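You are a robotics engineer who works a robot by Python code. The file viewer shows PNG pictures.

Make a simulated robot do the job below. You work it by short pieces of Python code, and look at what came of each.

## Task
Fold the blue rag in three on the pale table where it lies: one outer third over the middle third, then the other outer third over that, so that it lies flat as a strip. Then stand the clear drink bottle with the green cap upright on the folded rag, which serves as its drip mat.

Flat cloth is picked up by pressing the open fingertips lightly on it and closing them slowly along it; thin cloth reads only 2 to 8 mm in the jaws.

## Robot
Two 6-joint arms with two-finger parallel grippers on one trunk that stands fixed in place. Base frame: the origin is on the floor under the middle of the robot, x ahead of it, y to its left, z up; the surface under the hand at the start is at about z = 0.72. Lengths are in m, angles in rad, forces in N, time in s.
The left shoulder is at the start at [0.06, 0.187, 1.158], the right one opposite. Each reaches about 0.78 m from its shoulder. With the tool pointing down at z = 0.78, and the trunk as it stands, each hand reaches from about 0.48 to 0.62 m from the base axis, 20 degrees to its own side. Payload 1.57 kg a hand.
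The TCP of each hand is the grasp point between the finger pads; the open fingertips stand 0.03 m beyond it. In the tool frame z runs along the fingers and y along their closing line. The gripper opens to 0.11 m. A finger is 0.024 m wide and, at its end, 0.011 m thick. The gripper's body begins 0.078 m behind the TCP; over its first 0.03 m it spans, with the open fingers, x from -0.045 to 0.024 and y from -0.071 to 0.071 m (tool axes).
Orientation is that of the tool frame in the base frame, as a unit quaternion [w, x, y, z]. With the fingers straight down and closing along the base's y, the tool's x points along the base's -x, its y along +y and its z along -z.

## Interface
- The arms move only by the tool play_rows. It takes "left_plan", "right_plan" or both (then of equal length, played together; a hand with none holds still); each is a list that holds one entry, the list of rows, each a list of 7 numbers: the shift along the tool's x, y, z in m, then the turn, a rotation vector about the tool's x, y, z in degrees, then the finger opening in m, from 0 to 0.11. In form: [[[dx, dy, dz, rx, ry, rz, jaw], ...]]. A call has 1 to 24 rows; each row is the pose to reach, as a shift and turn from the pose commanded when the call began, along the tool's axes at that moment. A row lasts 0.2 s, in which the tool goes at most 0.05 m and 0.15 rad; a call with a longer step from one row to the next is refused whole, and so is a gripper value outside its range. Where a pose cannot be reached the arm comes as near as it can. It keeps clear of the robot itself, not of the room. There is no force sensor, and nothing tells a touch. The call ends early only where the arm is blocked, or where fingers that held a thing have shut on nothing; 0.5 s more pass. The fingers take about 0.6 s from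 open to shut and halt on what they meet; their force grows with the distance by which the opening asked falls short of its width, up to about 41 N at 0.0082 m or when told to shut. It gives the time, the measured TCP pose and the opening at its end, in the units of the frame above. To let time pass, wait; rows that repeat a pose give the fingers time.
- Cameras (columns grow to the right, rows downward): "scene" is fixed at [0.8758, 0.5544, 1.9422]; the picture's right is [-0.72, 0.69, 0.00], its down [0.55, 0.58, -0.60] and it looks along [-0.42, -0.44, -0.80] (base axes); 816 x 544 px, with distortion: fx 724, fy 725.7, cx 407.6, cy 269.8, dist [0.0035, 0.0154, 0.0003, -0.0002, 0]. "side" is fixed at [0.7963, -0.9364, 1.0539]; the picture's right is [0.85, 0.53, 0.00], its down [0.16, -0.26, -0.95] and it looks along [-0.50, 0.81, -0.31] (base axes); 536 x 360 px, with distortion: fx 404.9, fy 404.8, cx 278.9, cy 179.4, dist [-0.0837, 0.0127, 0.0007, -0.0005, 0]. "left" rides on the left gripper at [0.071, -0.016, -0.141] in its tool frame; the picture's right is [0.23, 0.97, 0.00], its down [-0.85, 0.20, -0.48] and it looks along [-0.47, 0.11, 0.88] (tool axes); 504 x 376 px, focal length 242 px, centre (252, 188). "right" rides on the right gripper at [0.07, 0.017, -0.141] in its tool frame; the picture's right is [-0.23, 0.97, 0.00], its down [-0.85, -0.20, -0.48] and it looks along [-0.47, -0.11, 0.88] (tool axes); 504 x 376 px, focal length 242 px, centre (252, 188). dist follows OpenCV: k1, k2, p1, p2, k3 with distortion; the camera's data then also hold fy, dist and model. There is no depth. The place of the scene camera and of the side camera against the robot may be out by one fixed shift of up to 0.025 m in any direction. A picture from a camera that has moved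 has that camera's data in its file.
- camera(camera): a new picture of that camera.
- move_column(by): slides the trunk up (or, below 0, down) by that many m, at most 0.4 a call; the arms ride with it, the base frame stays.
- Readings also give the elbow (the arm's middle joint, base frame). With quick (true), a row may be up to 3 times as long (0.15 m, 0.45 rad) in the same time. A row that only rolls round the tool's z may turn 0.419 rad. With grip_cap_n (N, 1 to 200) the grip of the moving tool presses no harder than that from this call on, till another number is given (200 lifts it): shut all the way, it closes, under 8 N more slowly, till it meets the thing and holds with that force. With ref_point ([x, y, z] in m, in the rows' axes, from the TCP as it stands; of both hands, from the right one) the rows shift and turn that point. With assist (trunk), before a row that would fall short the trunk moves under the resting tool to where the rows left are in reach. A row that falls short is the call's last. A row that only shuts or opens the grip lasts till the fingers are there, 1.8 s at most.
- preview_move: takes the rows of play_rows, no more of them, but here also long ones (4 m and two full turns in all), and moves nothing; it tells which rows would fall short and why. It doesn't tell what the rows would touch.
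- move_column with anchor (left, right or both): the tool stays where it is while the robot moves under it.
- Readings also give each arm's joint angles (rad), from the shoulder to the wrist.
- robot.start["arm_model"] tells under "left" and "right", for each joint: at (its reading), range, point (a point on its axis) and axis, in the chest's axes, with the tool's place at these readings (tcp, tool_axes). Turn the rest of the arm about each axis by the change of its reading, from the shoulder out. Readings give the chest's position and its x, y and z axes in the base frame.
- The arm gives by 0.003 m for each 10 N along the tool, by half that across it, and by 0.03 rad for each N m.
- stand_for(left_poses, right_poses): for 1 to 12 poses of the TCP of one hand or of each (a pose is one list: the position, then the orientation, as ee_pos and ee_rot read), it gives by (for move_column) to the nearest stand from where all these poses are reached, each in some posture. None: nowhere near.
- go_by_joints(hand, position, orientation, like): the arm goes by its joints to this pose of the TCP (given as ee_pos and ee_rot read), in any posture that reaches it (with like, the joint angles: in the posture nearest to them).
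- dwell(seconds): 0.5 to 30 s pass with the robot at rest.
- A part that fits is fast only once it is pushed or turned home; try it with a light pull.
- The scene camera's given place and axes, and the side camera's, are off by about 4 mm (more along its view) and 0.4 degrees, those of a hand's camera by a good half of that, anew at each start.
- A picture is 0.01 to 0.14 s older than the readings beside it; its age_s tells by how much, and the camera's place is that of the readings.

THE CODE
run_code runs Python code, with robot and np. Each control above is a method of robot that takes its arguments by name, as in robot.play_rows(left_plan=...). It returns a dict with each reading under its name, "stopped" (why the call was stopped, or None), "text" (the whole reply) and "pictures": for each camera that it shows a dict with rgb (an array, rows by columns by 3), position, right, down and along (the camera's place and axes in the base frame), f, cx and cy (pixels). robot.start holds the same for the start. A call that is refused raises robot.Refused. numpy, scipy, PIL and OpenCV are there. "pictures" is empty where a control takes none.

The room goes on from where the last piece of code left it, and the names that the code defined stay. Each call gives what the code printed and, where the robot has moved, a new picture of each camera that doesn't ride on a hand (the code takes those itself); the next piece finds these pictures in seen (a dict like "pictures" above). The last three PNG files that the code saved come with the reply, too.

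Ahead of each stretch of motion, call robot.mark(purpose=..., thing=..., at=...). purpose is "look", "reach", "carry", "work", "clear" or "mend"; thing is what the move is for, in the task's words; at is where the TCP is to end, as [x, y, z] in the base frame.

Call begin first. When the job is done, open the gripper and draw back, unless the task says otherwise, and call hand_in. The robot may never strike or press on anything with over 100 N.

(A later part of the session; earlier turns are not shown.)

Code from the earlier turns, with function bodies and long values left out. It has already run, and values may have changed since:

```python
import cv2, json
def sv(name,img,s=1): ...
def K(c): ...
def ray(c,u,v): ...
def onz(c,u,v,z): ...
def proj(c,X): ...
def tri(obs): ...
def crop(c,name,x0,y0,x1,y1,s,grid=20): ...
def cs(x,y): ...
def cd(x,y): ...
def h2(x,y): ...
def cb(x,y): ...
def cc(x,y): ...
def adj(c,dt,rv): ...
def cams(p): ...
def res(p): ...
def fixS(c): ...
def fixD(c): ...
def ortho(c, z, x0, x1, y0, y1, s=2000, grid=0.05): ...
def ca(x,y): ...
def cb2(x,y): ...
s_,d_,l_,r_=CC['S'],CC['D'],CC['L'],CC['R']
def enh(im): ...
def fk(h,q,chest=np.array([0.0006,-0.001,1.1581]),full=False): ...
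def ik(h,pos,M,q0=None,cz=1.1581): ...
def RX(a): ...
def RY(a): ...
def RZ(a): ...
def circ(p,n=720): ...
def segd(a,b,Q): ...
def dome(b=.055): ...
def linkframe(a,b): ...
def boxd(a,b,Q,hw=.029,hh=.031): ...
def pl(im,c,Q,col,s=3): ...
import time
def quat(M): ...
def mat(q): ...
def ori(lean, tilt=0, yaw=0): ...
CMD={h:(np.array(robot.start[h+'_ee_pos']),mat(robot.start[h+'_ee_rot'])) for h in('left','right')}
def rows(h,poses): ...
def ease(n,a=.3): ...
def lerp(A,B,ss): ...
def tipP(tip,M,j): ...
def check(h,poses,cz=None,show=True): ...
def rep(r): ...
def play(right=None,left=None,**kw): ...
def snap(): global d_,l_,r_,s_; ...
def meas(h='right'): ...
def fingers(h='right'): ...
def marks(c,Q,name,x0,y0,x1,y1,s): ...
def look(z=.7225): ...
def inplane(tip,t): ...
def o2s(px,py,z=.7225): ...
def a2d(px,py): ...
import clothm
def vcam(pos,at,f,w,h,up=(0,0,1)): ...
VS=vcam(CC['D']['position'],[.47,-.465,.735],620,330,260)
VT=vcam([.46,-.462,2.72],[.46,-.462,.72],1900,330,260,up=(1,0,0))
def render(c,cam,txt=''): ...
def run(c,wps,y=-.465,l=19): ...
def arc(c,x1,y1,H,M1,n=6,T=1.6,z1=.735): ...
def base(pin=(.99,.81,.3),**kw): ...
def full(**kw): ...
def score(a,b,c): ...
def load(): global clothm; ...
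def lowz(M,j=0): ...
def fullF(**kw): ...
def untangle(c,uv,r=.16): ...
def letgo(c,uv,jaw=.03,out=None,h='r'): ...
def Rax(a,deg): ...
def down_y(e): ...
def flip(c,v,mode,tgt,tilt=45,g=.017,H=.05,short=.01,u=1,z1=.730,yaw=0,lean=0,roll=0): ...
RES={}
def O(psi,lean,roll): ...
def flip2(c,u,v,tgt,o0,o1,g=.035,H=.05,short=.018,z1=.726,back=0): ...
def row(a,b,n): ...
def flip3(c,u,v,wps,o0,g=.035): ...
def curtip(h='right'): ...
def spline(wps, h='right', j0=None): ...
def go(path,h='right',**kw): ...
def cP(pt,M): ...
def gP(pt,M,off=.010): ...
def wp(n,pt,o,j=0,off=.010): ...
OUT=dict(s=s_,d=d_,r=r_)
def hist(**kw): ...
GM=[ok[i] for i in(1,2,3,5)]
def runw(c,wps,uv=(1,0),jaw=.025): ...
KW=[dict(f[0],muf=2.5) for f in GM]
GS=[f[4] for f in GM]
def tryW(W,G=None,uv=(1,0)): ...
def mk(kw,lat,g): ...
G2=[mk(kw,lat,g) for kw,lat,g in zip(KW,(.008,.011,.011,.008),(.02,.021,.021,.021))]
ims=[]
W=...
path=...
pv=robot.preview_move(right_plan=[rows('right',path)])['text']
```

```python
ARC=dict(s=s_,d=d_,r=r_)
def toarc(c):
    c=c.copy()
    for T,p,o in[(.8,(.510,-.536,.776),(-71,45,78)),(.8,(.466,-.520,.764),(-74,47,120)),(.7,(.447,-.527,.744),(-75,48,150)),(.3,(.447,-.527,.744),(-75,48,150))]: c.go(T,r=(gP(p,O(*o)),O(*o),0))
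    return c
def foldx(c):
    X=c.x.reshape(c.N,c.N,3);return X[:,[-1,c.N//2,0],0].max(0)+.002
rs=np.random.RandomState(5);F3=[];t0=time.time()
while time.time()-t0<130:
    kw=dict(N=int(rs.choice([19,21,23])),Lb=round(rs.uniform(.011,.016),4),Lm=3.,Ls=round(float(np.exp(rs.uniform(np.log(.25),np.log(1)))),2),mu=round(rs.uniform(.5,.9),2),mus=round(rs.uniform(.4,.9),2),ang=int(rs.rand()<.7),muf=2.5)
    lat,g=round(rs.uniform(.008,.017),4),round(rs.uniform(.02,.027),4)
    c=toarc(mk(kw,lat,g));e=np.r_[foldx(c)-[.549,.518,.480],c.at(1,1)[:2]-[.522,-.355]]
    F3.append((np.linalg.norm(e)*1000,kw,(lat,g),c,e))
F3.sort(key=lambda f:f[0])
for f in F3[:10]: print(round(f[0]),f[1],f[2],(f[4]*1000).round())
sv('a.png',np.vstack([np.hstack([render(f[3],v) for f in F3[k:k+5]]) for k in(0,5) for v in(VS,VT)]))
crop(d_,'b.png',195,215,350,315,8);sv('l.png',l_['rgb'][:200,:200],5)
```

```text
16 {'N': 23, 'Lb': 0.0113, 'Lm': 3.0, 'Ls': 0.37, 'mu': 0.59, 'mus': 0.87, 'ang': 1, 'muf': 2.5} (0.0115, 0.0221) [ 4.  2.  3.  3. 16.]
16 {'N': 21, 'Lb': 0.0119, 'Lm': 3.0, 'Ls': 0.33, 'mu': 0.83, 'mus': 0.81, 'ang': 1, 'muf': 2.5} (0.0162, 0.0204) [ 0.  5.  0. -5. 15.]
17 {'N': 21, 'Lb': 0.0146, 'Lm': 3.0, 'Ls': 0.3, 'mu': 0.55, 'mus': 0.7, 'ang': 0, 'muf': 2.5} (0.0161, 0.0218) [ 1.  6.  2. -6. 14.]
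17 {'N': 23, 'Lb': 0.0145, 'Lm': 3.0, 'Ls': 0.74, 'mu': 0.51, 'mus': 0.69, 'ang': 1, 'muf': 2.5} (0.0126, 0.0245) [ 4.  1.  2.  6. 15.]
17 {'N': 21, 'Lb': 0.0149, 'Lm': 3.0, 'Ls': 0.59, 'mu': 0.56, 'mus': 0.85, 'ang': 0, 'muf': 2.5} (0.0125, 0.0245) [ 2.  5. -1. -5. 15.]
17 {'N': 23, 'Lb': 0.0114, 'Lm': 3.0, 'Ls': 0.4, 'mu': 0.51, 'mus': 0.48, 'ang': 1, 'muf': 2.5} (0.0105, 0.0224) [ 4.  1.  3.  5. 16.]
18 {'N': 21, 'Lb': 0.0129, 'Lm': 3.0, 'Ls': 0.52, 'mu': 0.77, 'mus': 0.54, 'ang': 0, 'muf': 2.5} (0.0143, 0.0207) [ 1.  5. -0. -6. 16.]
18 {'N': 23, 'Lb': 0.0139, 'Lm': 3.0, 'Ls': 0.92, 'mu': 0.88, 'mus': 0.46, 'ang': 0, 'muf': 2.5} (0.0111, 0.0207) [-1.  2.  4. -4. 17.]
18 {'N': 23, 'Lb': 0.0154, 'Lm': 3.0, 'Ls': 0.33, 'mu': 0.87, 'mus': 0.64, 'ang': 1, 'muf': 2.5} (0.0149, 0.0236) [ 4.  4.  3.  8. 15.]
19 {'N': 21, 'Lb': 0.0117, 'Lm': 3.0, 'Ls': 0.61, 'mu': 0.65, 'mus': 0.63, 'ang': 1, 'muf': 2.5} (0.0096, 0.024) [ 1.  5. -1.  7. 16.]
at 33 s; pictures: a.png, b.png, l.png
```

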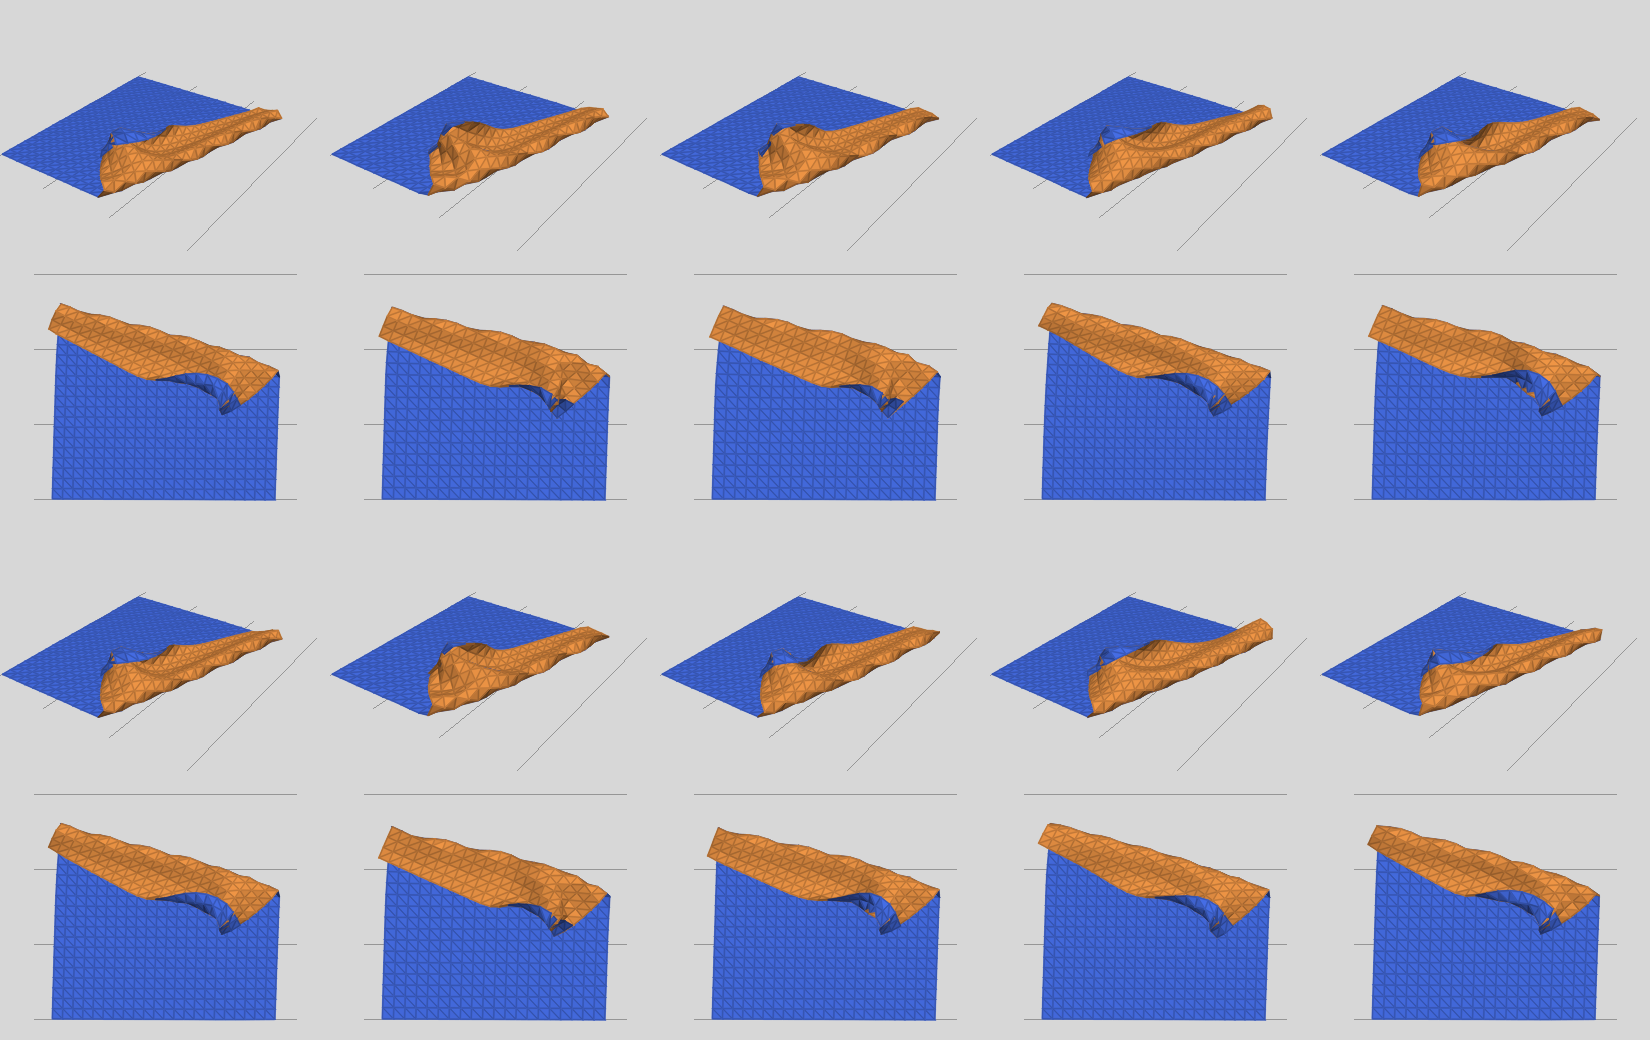

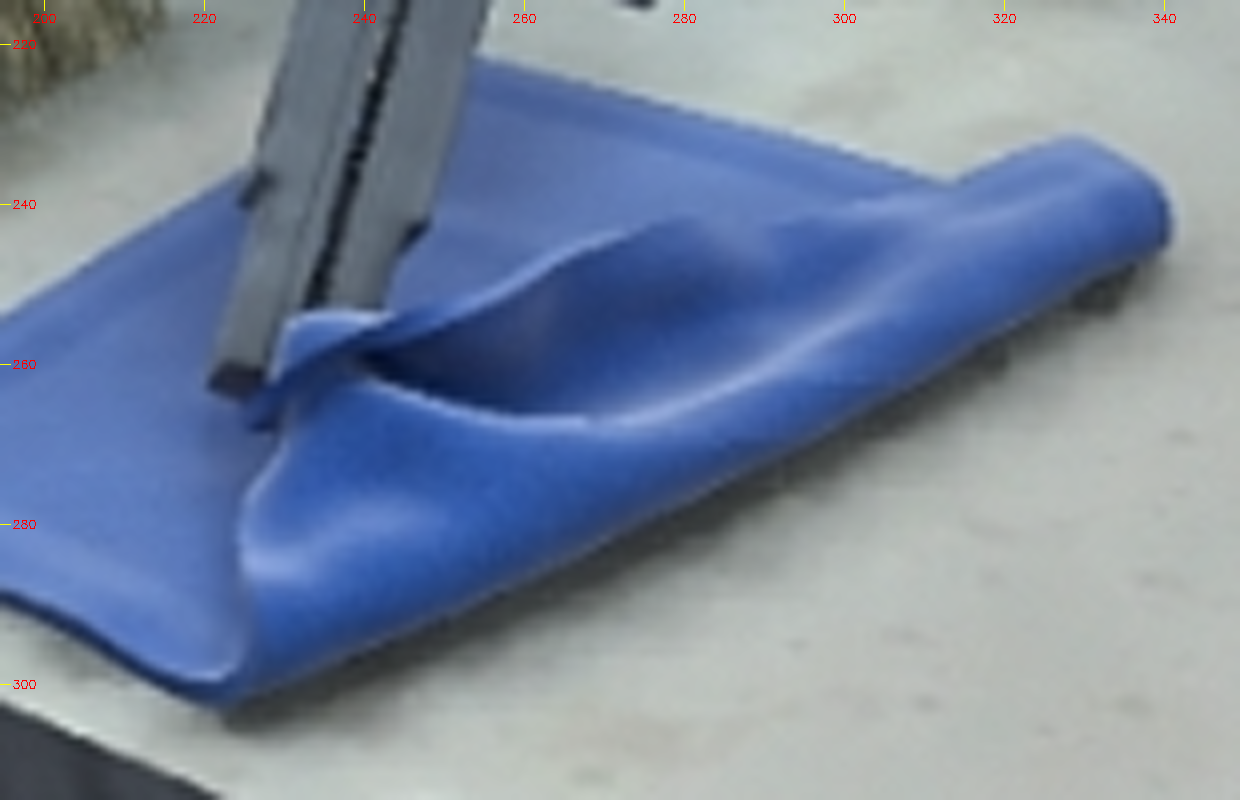

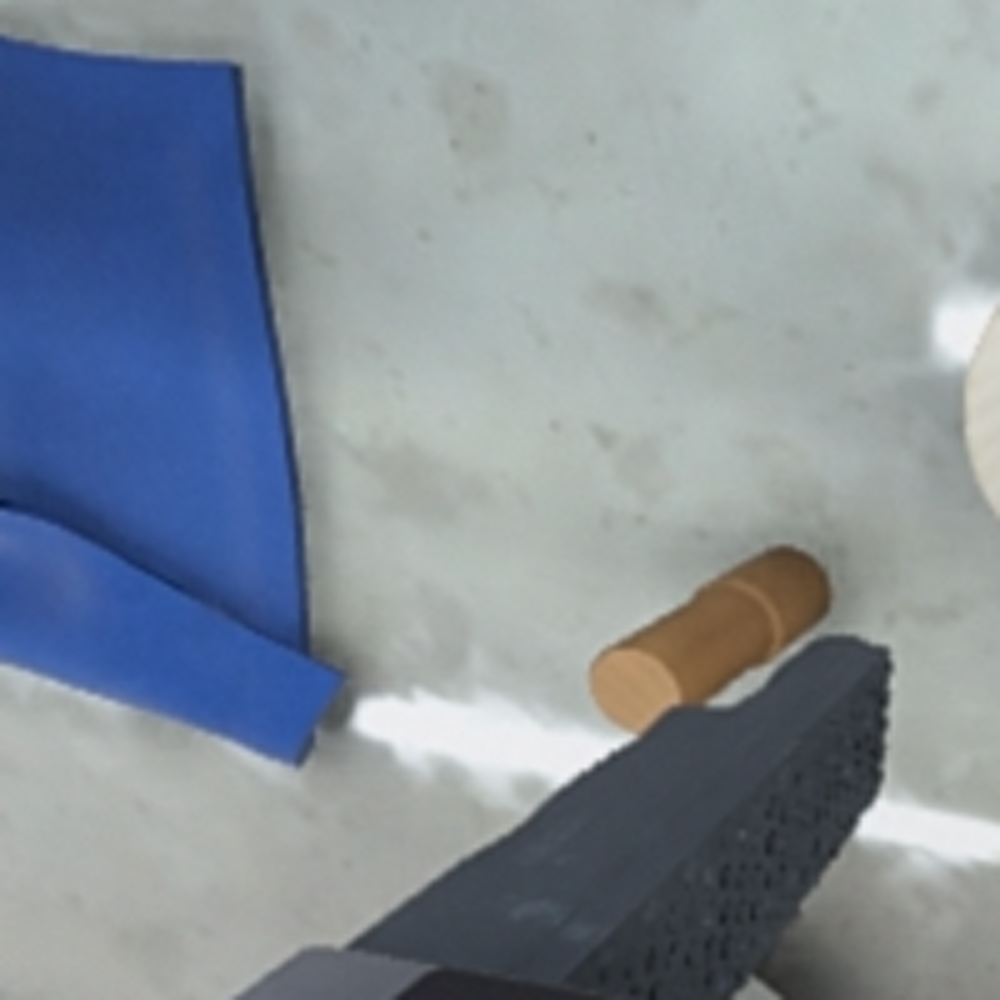

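```python
G3=[F3[i][3] for i in(3,0,4,8)]
W={'P1':[(.8,(.44,-.558,.741),(-75,48,160))],
'P2':[(.4,(.43,-.538,.741),(-75,48,155)),(.5,(.435,-.558,.741),(-75,48,165))],
'P3':[(.9,(.44,-.565,.741),(-75,48,180))],
'P4':[(.9,(.44,-.558,.741),(-65,55,125))]}
tryW(W,G3)
for n in W:
    print(n,[(foldx(s[-2]).round(3).tolist(),foldx(s[-1]).round(3).tolist(),round(s[-1].at(1,1)[0],3),round(s[-1].at(1,0)[0],3)) for s in RES[n]])
```

```text
38.808188676834106
P1 [([0.498, 0.498, 0.487], [0.499, 0.506, 0.511], np.float64(0.418), np.float64(0.447)), ([0.509, 0.507, 0.487], [0.51, 0.509, 0.508], np.float64(0.434), np.float64(0.433)), ([0.514, 0.508, 0.489], [0.514, 0.513, 0.513], np.float64(0.442), np.float64(0.441)), ([0.498, 0.5, 0.489], [0.498, 0.508, 0.517], np.float64(0.419), np.float64(0.455))]
P2 [([0.492, 0.496, 0.486], [0.496, 0.502, 0.508], np.float64(0.412), np.float64(0.442)), ([0.507, 0.504, 0.487], [0.509, 0.509, 0.508], np.float64(0.433), np.float64(0.433)), ([0.514, 0.503, 0.488], [0.514, 0.513, 0.513], np.float64(0.442), np.float64(0.441)), ([0.494, 0.498, 0.487], [0.496, 0.504, 0.512], np.float64(0.413), np.float64(0.448))]
P3 [([0.481, 0.494, 0.492], [0.488, 0.504, 0.519], np.float64(0.399), np.float64(0.465)), ([0.499, 0.501, 0.489], [0.499, 0.508, 0.512], np.float64(0.415), np.float64(0.492)), ([0.503, 0.502, 0.488], [0.502, 0.507, 0.511], np.float64(0.418), np.float64(0.492)), ([0.483, 0.496, 0.494], [0.485, 0.506, 0.527], np.float64(0.398), np.float64(0.478))]
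P4 [([0.508, 0.501, 0.487], [0.509, 0.508, 0.507], np.float64(0.436), np.float64(0.435)), ([0.516, 0.508, 0.487], [0.51, 0.509, 0.507], np.float64(0.442), np.float64(0.43)), ([0.515, 0.504, 0.489], [0.514, 0.513, 0.513], np.float64(0.442), np.float64(0.441)), ([0.504, 0.501, 0.489], [0.506, 0.507, 0.507], np.float64(0.433), np.float64(0.435))]
at 33 s; pictures: a.png, b.png
```

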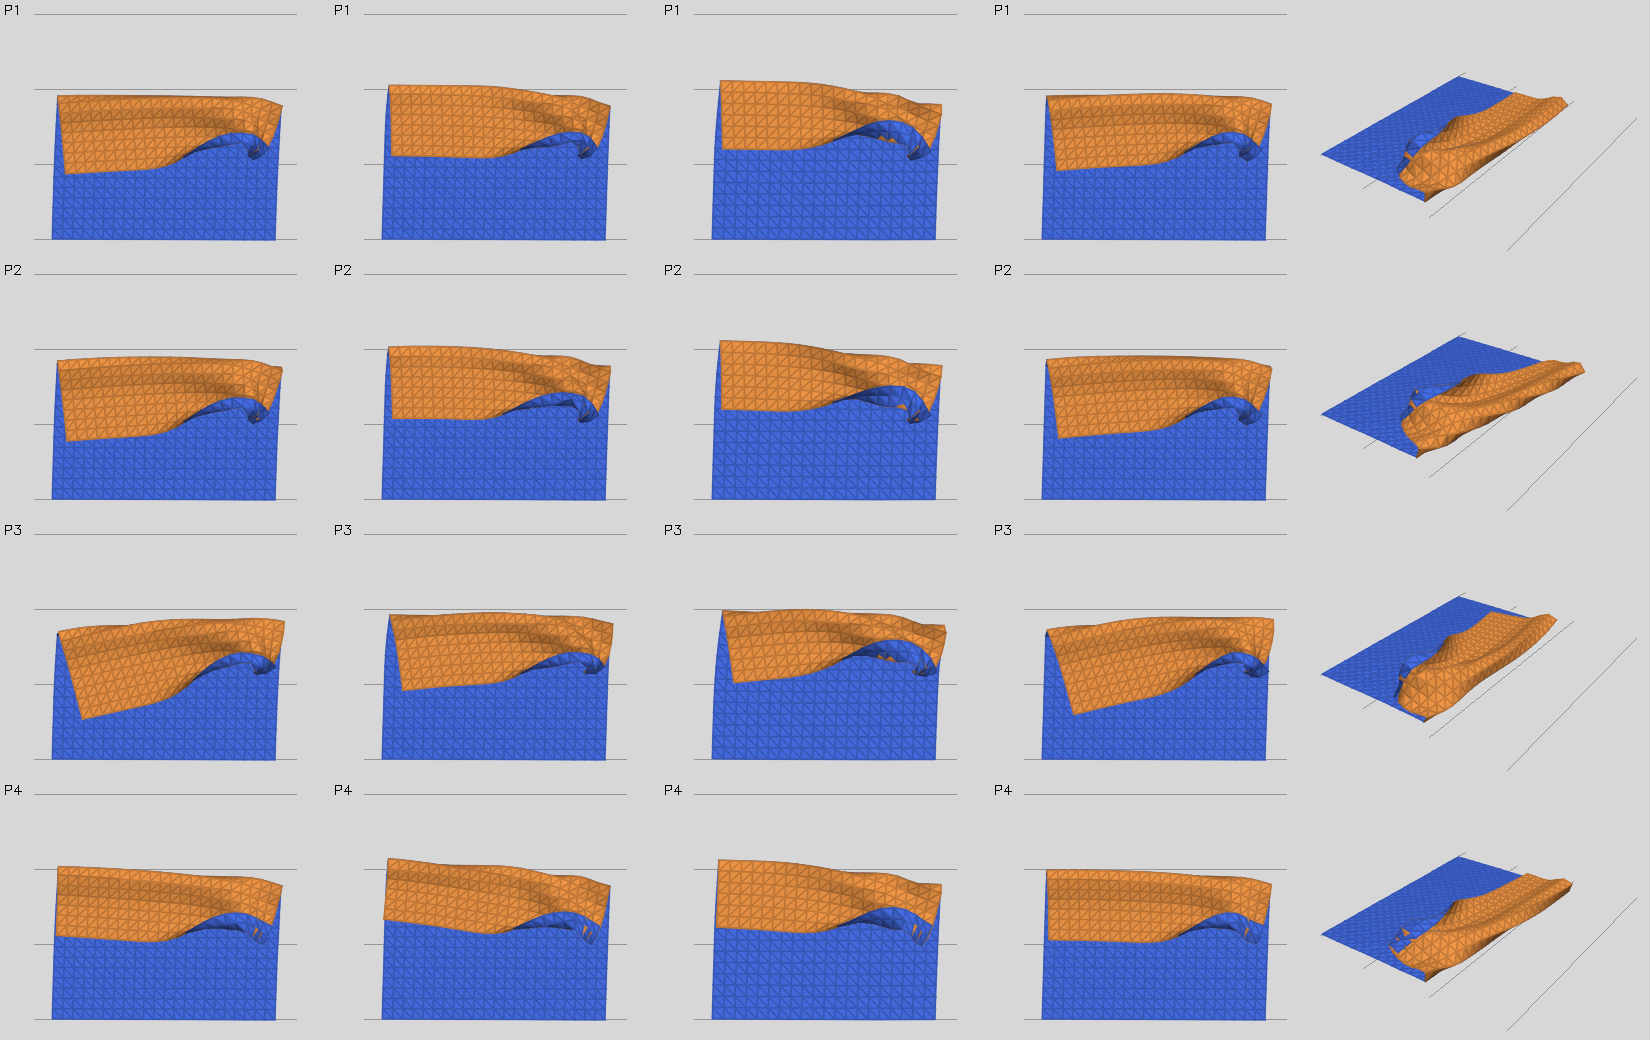

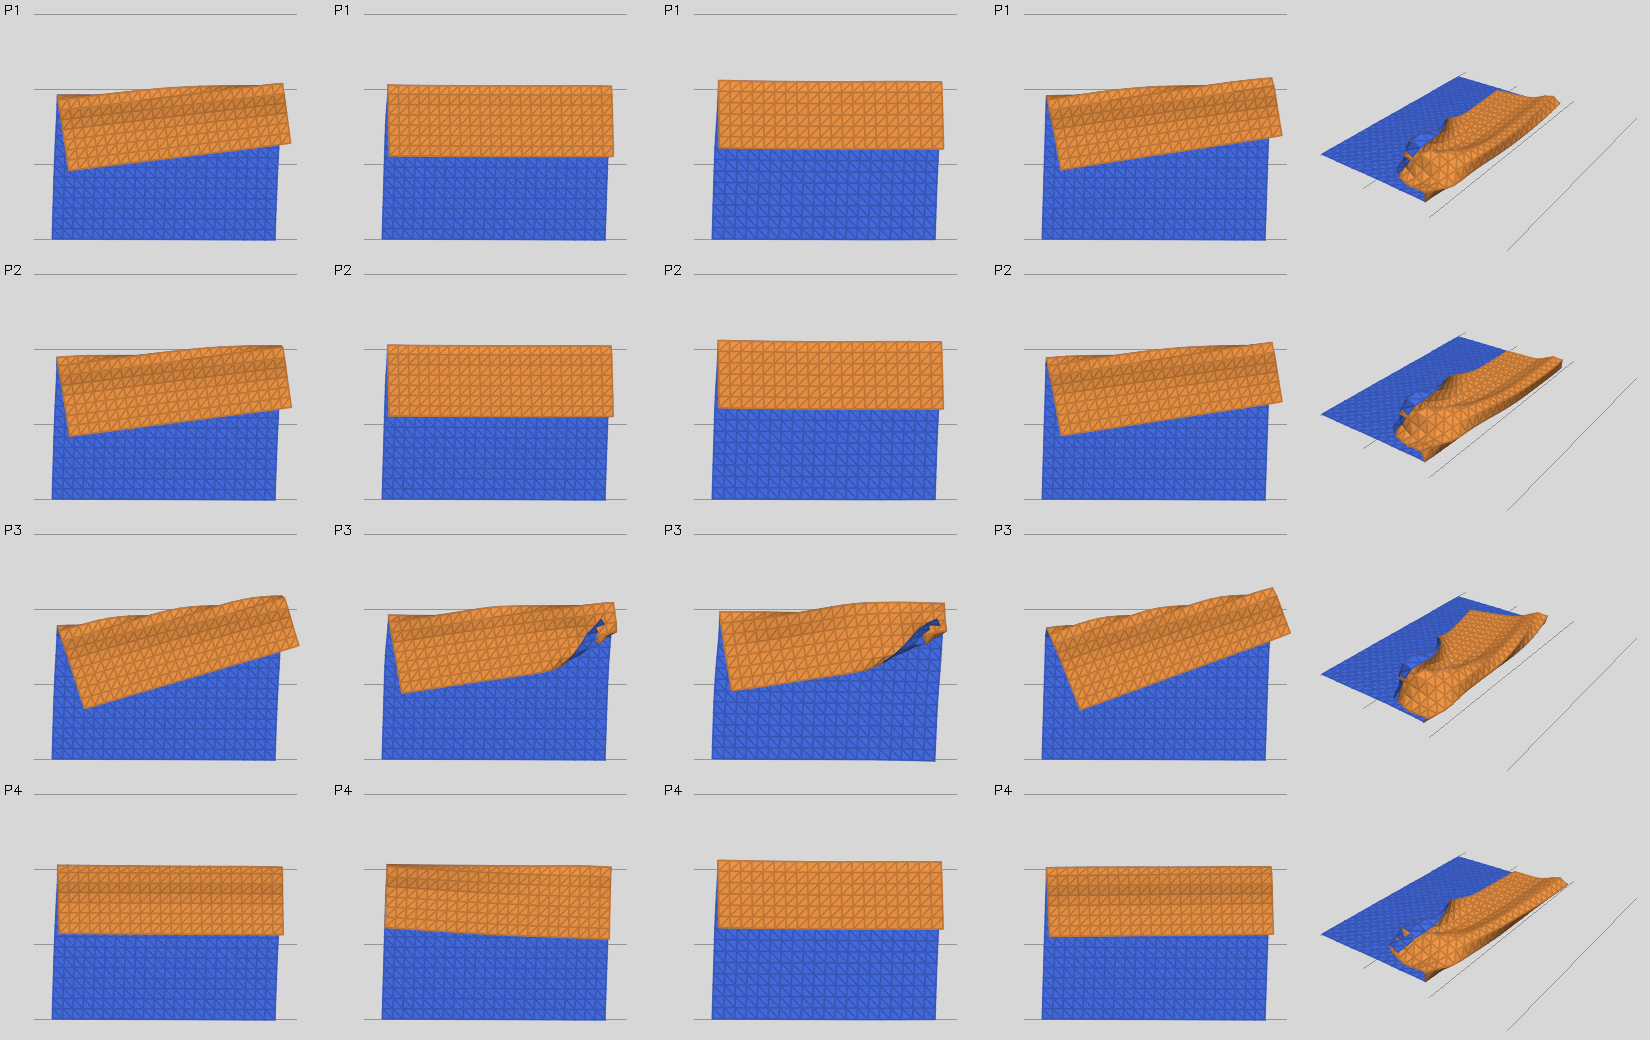

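```python
path=spline([wp(7,(.439,-.555,.745),(-66,52,128))])
check('right',path);pv=robot.preview_move(right_plan=[rows('right',path)])['text'];print(pv)
if 'every row' in pv:
    robot.mark(purpose='work',thing='square the far third of the blue rag on the middle third',at=path[-1][0].round(3).tolist())
    go(path);look()
```

```text
[ 0.439 -0.524  0.741] 0.0 [ 0.41  0.99  1.89  1.11 -0.71  2.27] err 0.0000 fan 0.047 step 0.002 0.050
[ 0.438 -0.529  0.74 ] 0.0 [ 0.43  1.    1.91  1.04 -0.72  2.25] err 0.0000 fan 0.046 step 0.005 0.072
[ 0.436 -0.535  0.74 ] 0.0 [ 0.45  1.    1.93  0.96 -0.73  2.23] err 0.0000 fan 0.043 step 0.007 0.086
[ 0.434 -0.542  0.74 ] 0.0 [ 0.48  1.    1.94  0.87 -0.75  2.2 ] err 0.0000 fan 0.040 step 0.007 0.090
[ 0.432 -0.548  0.74 ] 0.0 [ 0.51  1.01  1.96  0.79 -0.76  2.16] err 0.0000 fan 0.037 step 0.007 0.086
[ 0.431 -0.553  0.74 ] 0.0 [ 0.53  1.01  1.97  0.73 -0.78  2.13] err 0.0000 fan 0.035 step 0.005 0.072
[ 0.43  -0.555  0.74 ] 0.0 [ 0.54  1.01  1.98  0.69 -0.78  2.11] err 0.0000 fan 0.033 step 0.002 0.050
every row is in reach
t 34.6 stopped None chest [0.0011, -0.0013, 1.0268]
left [0.4035, -0.0615, 0.9634] err [ 0.7  0.2 -1.5] rot [0. 0. 0.] jaw 0.1101 [-0.628, 0.529, 0.0, 1.368, 0.0, 1.246, 0.628]
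right [0.4209, -0.5311, 0.7575] err [ 0.3  2.  -1.1] rot [ 0.08 -0.3  -0.04] jaw 0.0025 [0.539, 1.005, 0.0, 1.991, 0.684, -0.796, 2.126]
at 35 s; pictures: scene, side, r.png, a.png, b.png
```

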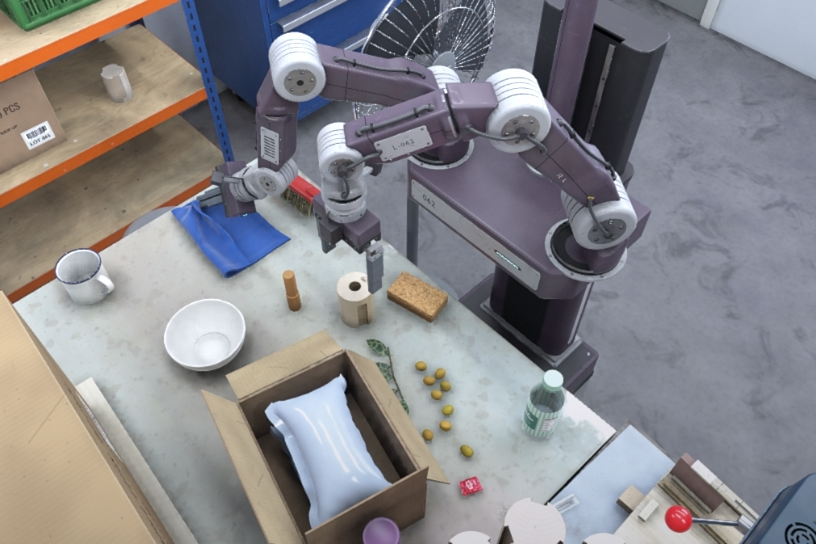

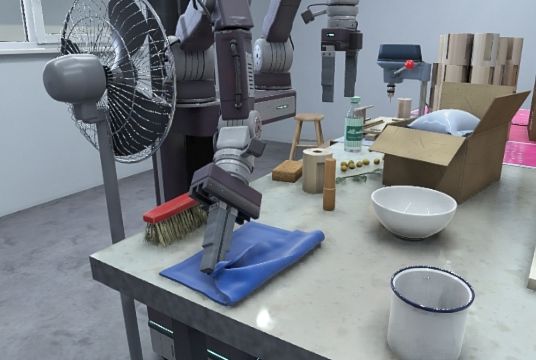

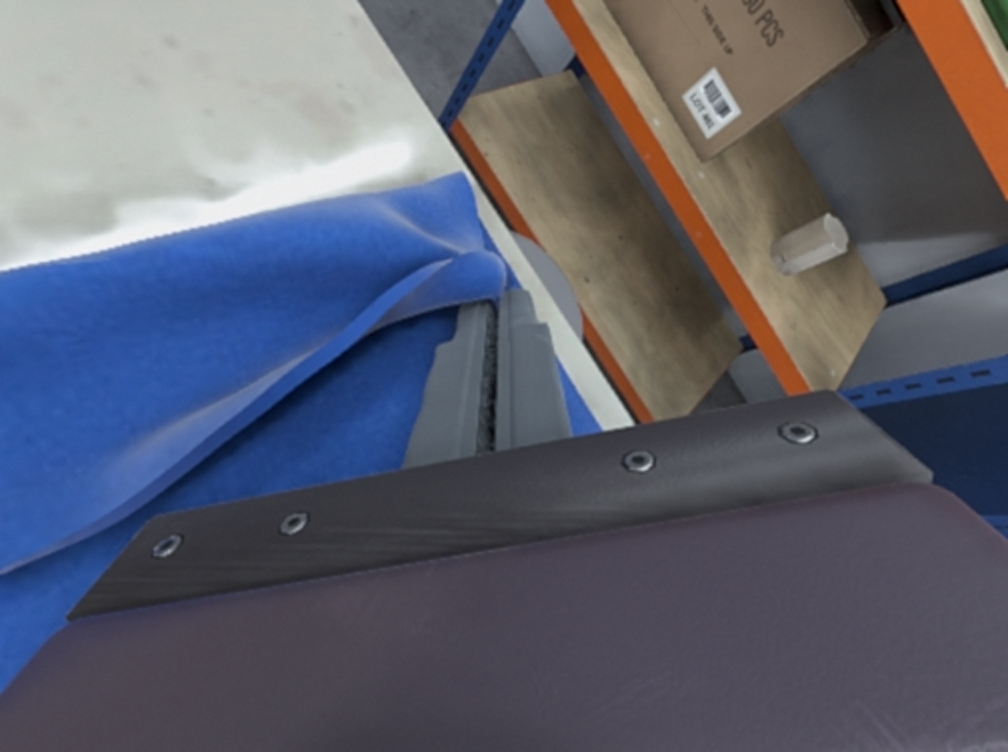

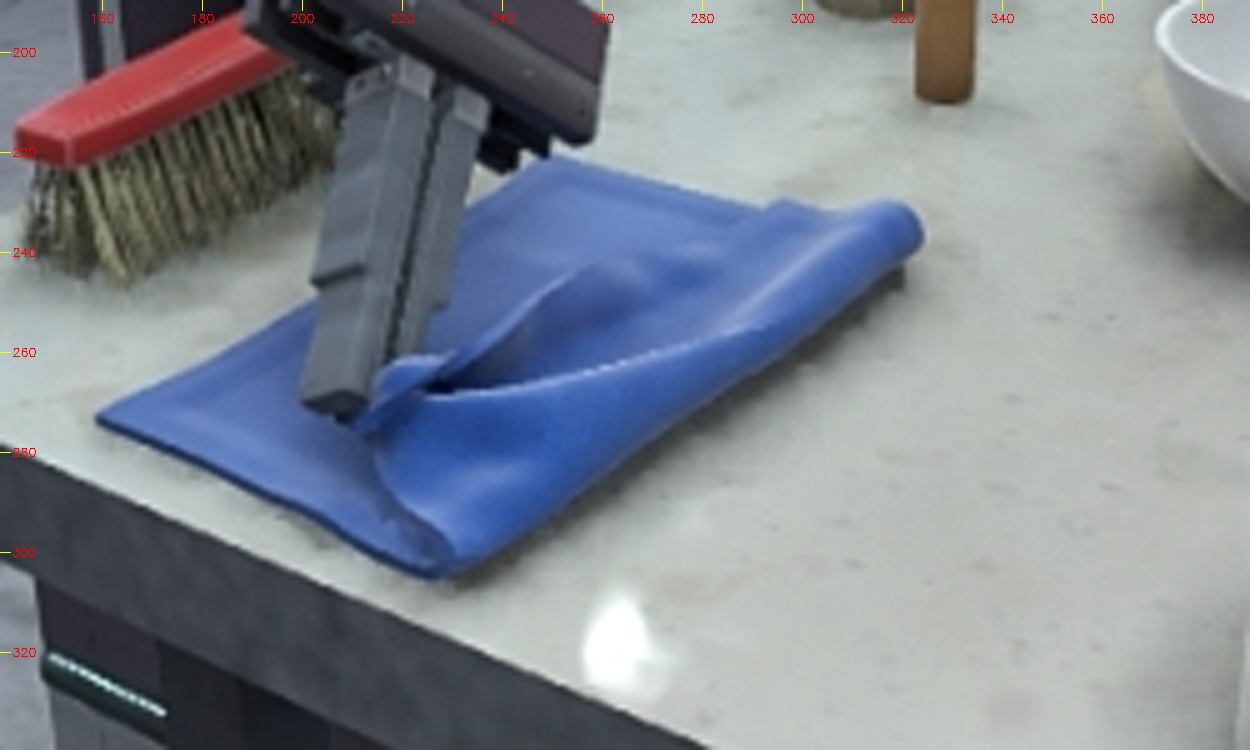

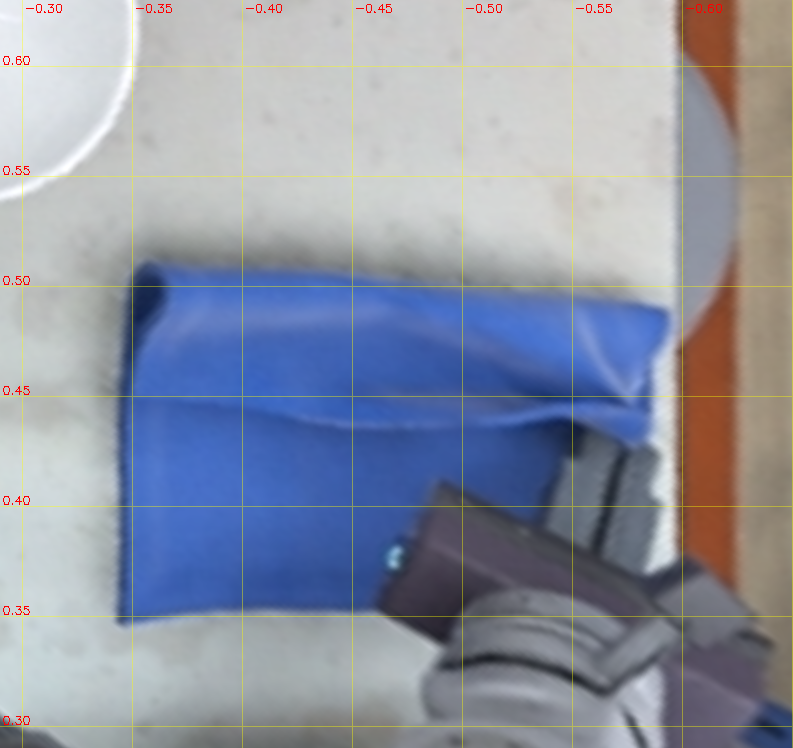

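```python
path=spline([wp(3,(.4365,-.5598,.745),(-66,52,128))])
go(path);look();sv('r.png',l_['rgb'][:200,:200],4)
```

```text
t 35.7 stopped None chest [0.0011, -0.0013, 1.0268]
left [0.4036, -0.0615, 0.9634] err [ 0.8  0.2 -1.5] rot [0. 0. 0.] jaw 0.1101 [-0.628, 0.529, 0.0, 1.368, 0.0, 1.246, 0.628]
right [0.4177, -0.5368, 0.7569] err [-0.4  1.1 -1.7] rot [-0.06 -0.32 -0.07] jaw 0.0025 [0.557, 1.007, 0.0, 1.99, 0.67, -0.794, 2.122]
at 36 s; pictures: scene, side, a.png, b.png, r.png
```

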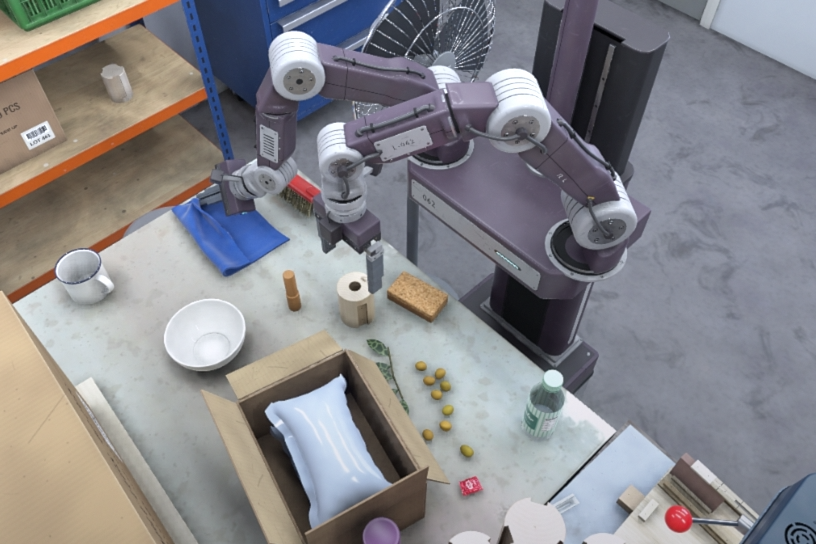

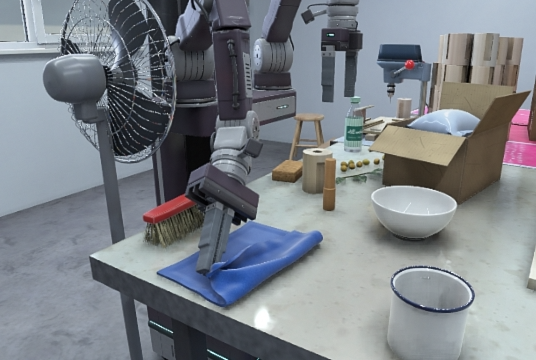

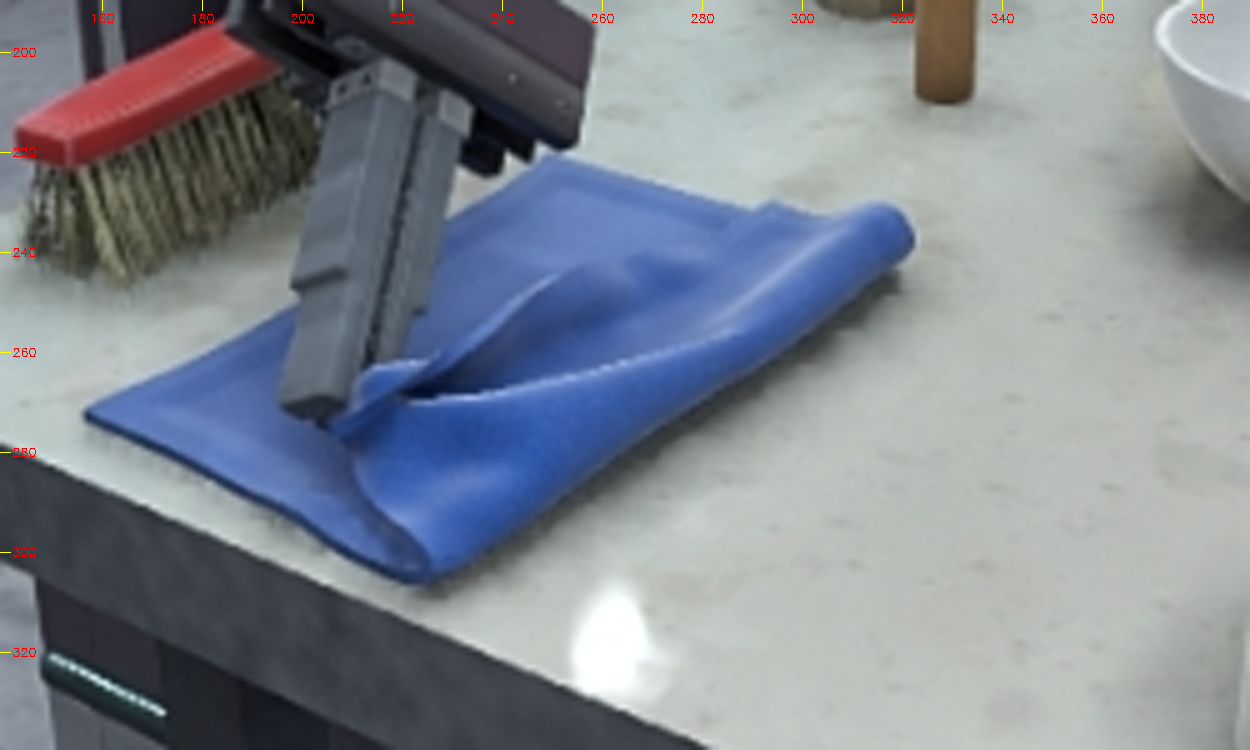

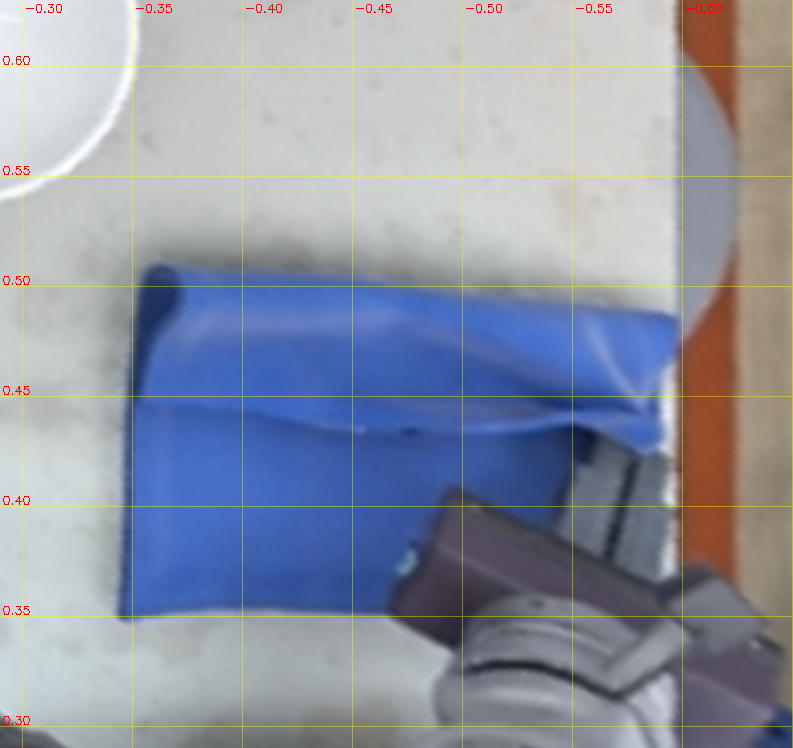

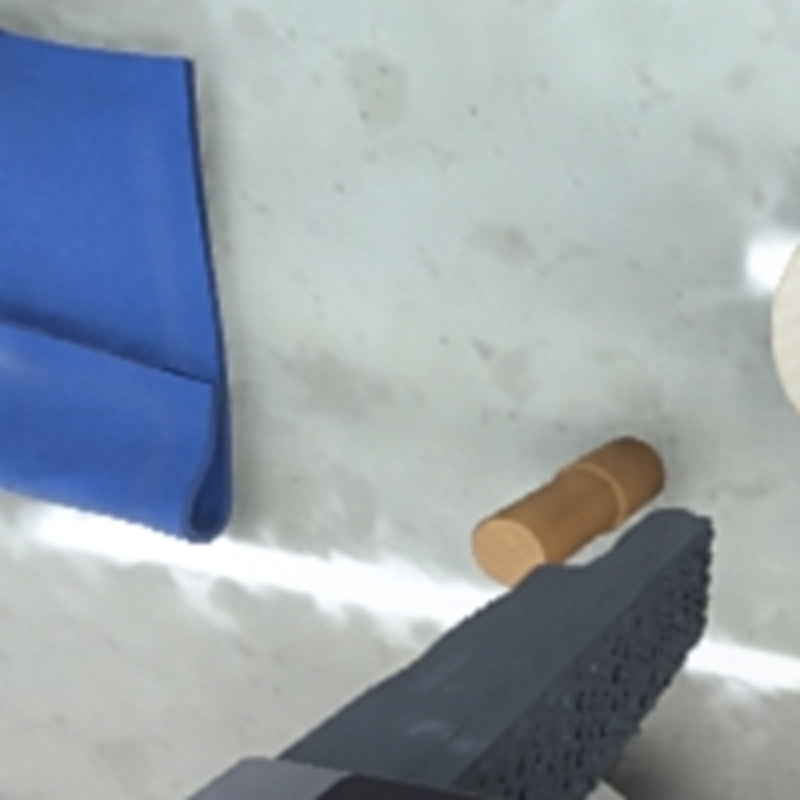

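```python
M=CMD['right'][1];t0_=curtip();up=M[:,1]*np.sign(M[2,1])
path=spline([(2,t0_+up*.008,M,.02),(2,t0_+up*.011+[-.004,.004,.002],M,.022),(4,t0_+up*.011+[-.026,.034,.036],O(-78,48,138),.028)])
check('right',path)
robot.mark(purpose='clear',thing='blue rag',at=path[-1][0].round(3).tolist())
go(path);look()
```

```text
[ 0.427 -0.562  0.742] 0.01 [ 0.57  1.    1.98  0.67 -0.78  2.11] err 0.0000 fan 0.030 step 0.004 0.000
[ 0.425 -0.565  0.745] 0.02 [ 0.58  0.99  1.98  0.66 -0.77  2.11] err 0.0000 fan 0.029 step 0.005 0.000
[ 0.423 -0.565  0.747] 0.021 [ 0.58  0.99  2.    0.65 -0.77  2.11] err 0.0000 fan 0.029 step 0.003 0.000
[ 0.42  -0.563  0.749] 0.022 [ 0.58  0.98  2.01  0.65 -0.78  2.12] err 0.0000 fan 0.029 step 0.004 0.000
[ 0.414 -0.558  0.756] 0.024 [ 0.57  0.94  2.04  0.7  -0.78  2.13] err 0.0000 fan 0.032 step 0.010 0.041
[ 0.407 -0.547  0.767] 0.025 [ 0.53  0.89  2.07  0.83 -0.75  2.13] err 0.0000 fan 0.037 step 0.017 0.099
[ 0.401 -0.538  0.778] 0.026 [ 0.48  0.84  2.08  1.   -0.72  2.11] err 0.0000 fan 0.042 step 0.016 0.118
[ 0.398 -0.533  0.783] 0.028 [ 0.46  0.82  2.05  1.14 -0.69  2.07] err 0.0000 fan 0.044 step 0.007 0.097
t 38.0 stopped None chest [0.0011, -0.0012, 1.0268]
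left [0.4036, -0.0615, 0.9633] err [ 0.8  0.2 -1.6] rot [0. 0. 0.] jaw 0.1101 [-0.628, 0.531, 0.0, 1.367, 0.0, 1.246, 0.628]
right [0.3934, -0.511, 0.8] err [ 0.3  0.4 -3.1] rot [-0.05 -0.22 -0.02] jaw 0.0285 [0.459, 0.817, 0.0, 2.061, 1.133, -0.7, 2.089]
at 38 s; pictures: scene, side, r.png, a.png, b.png
```

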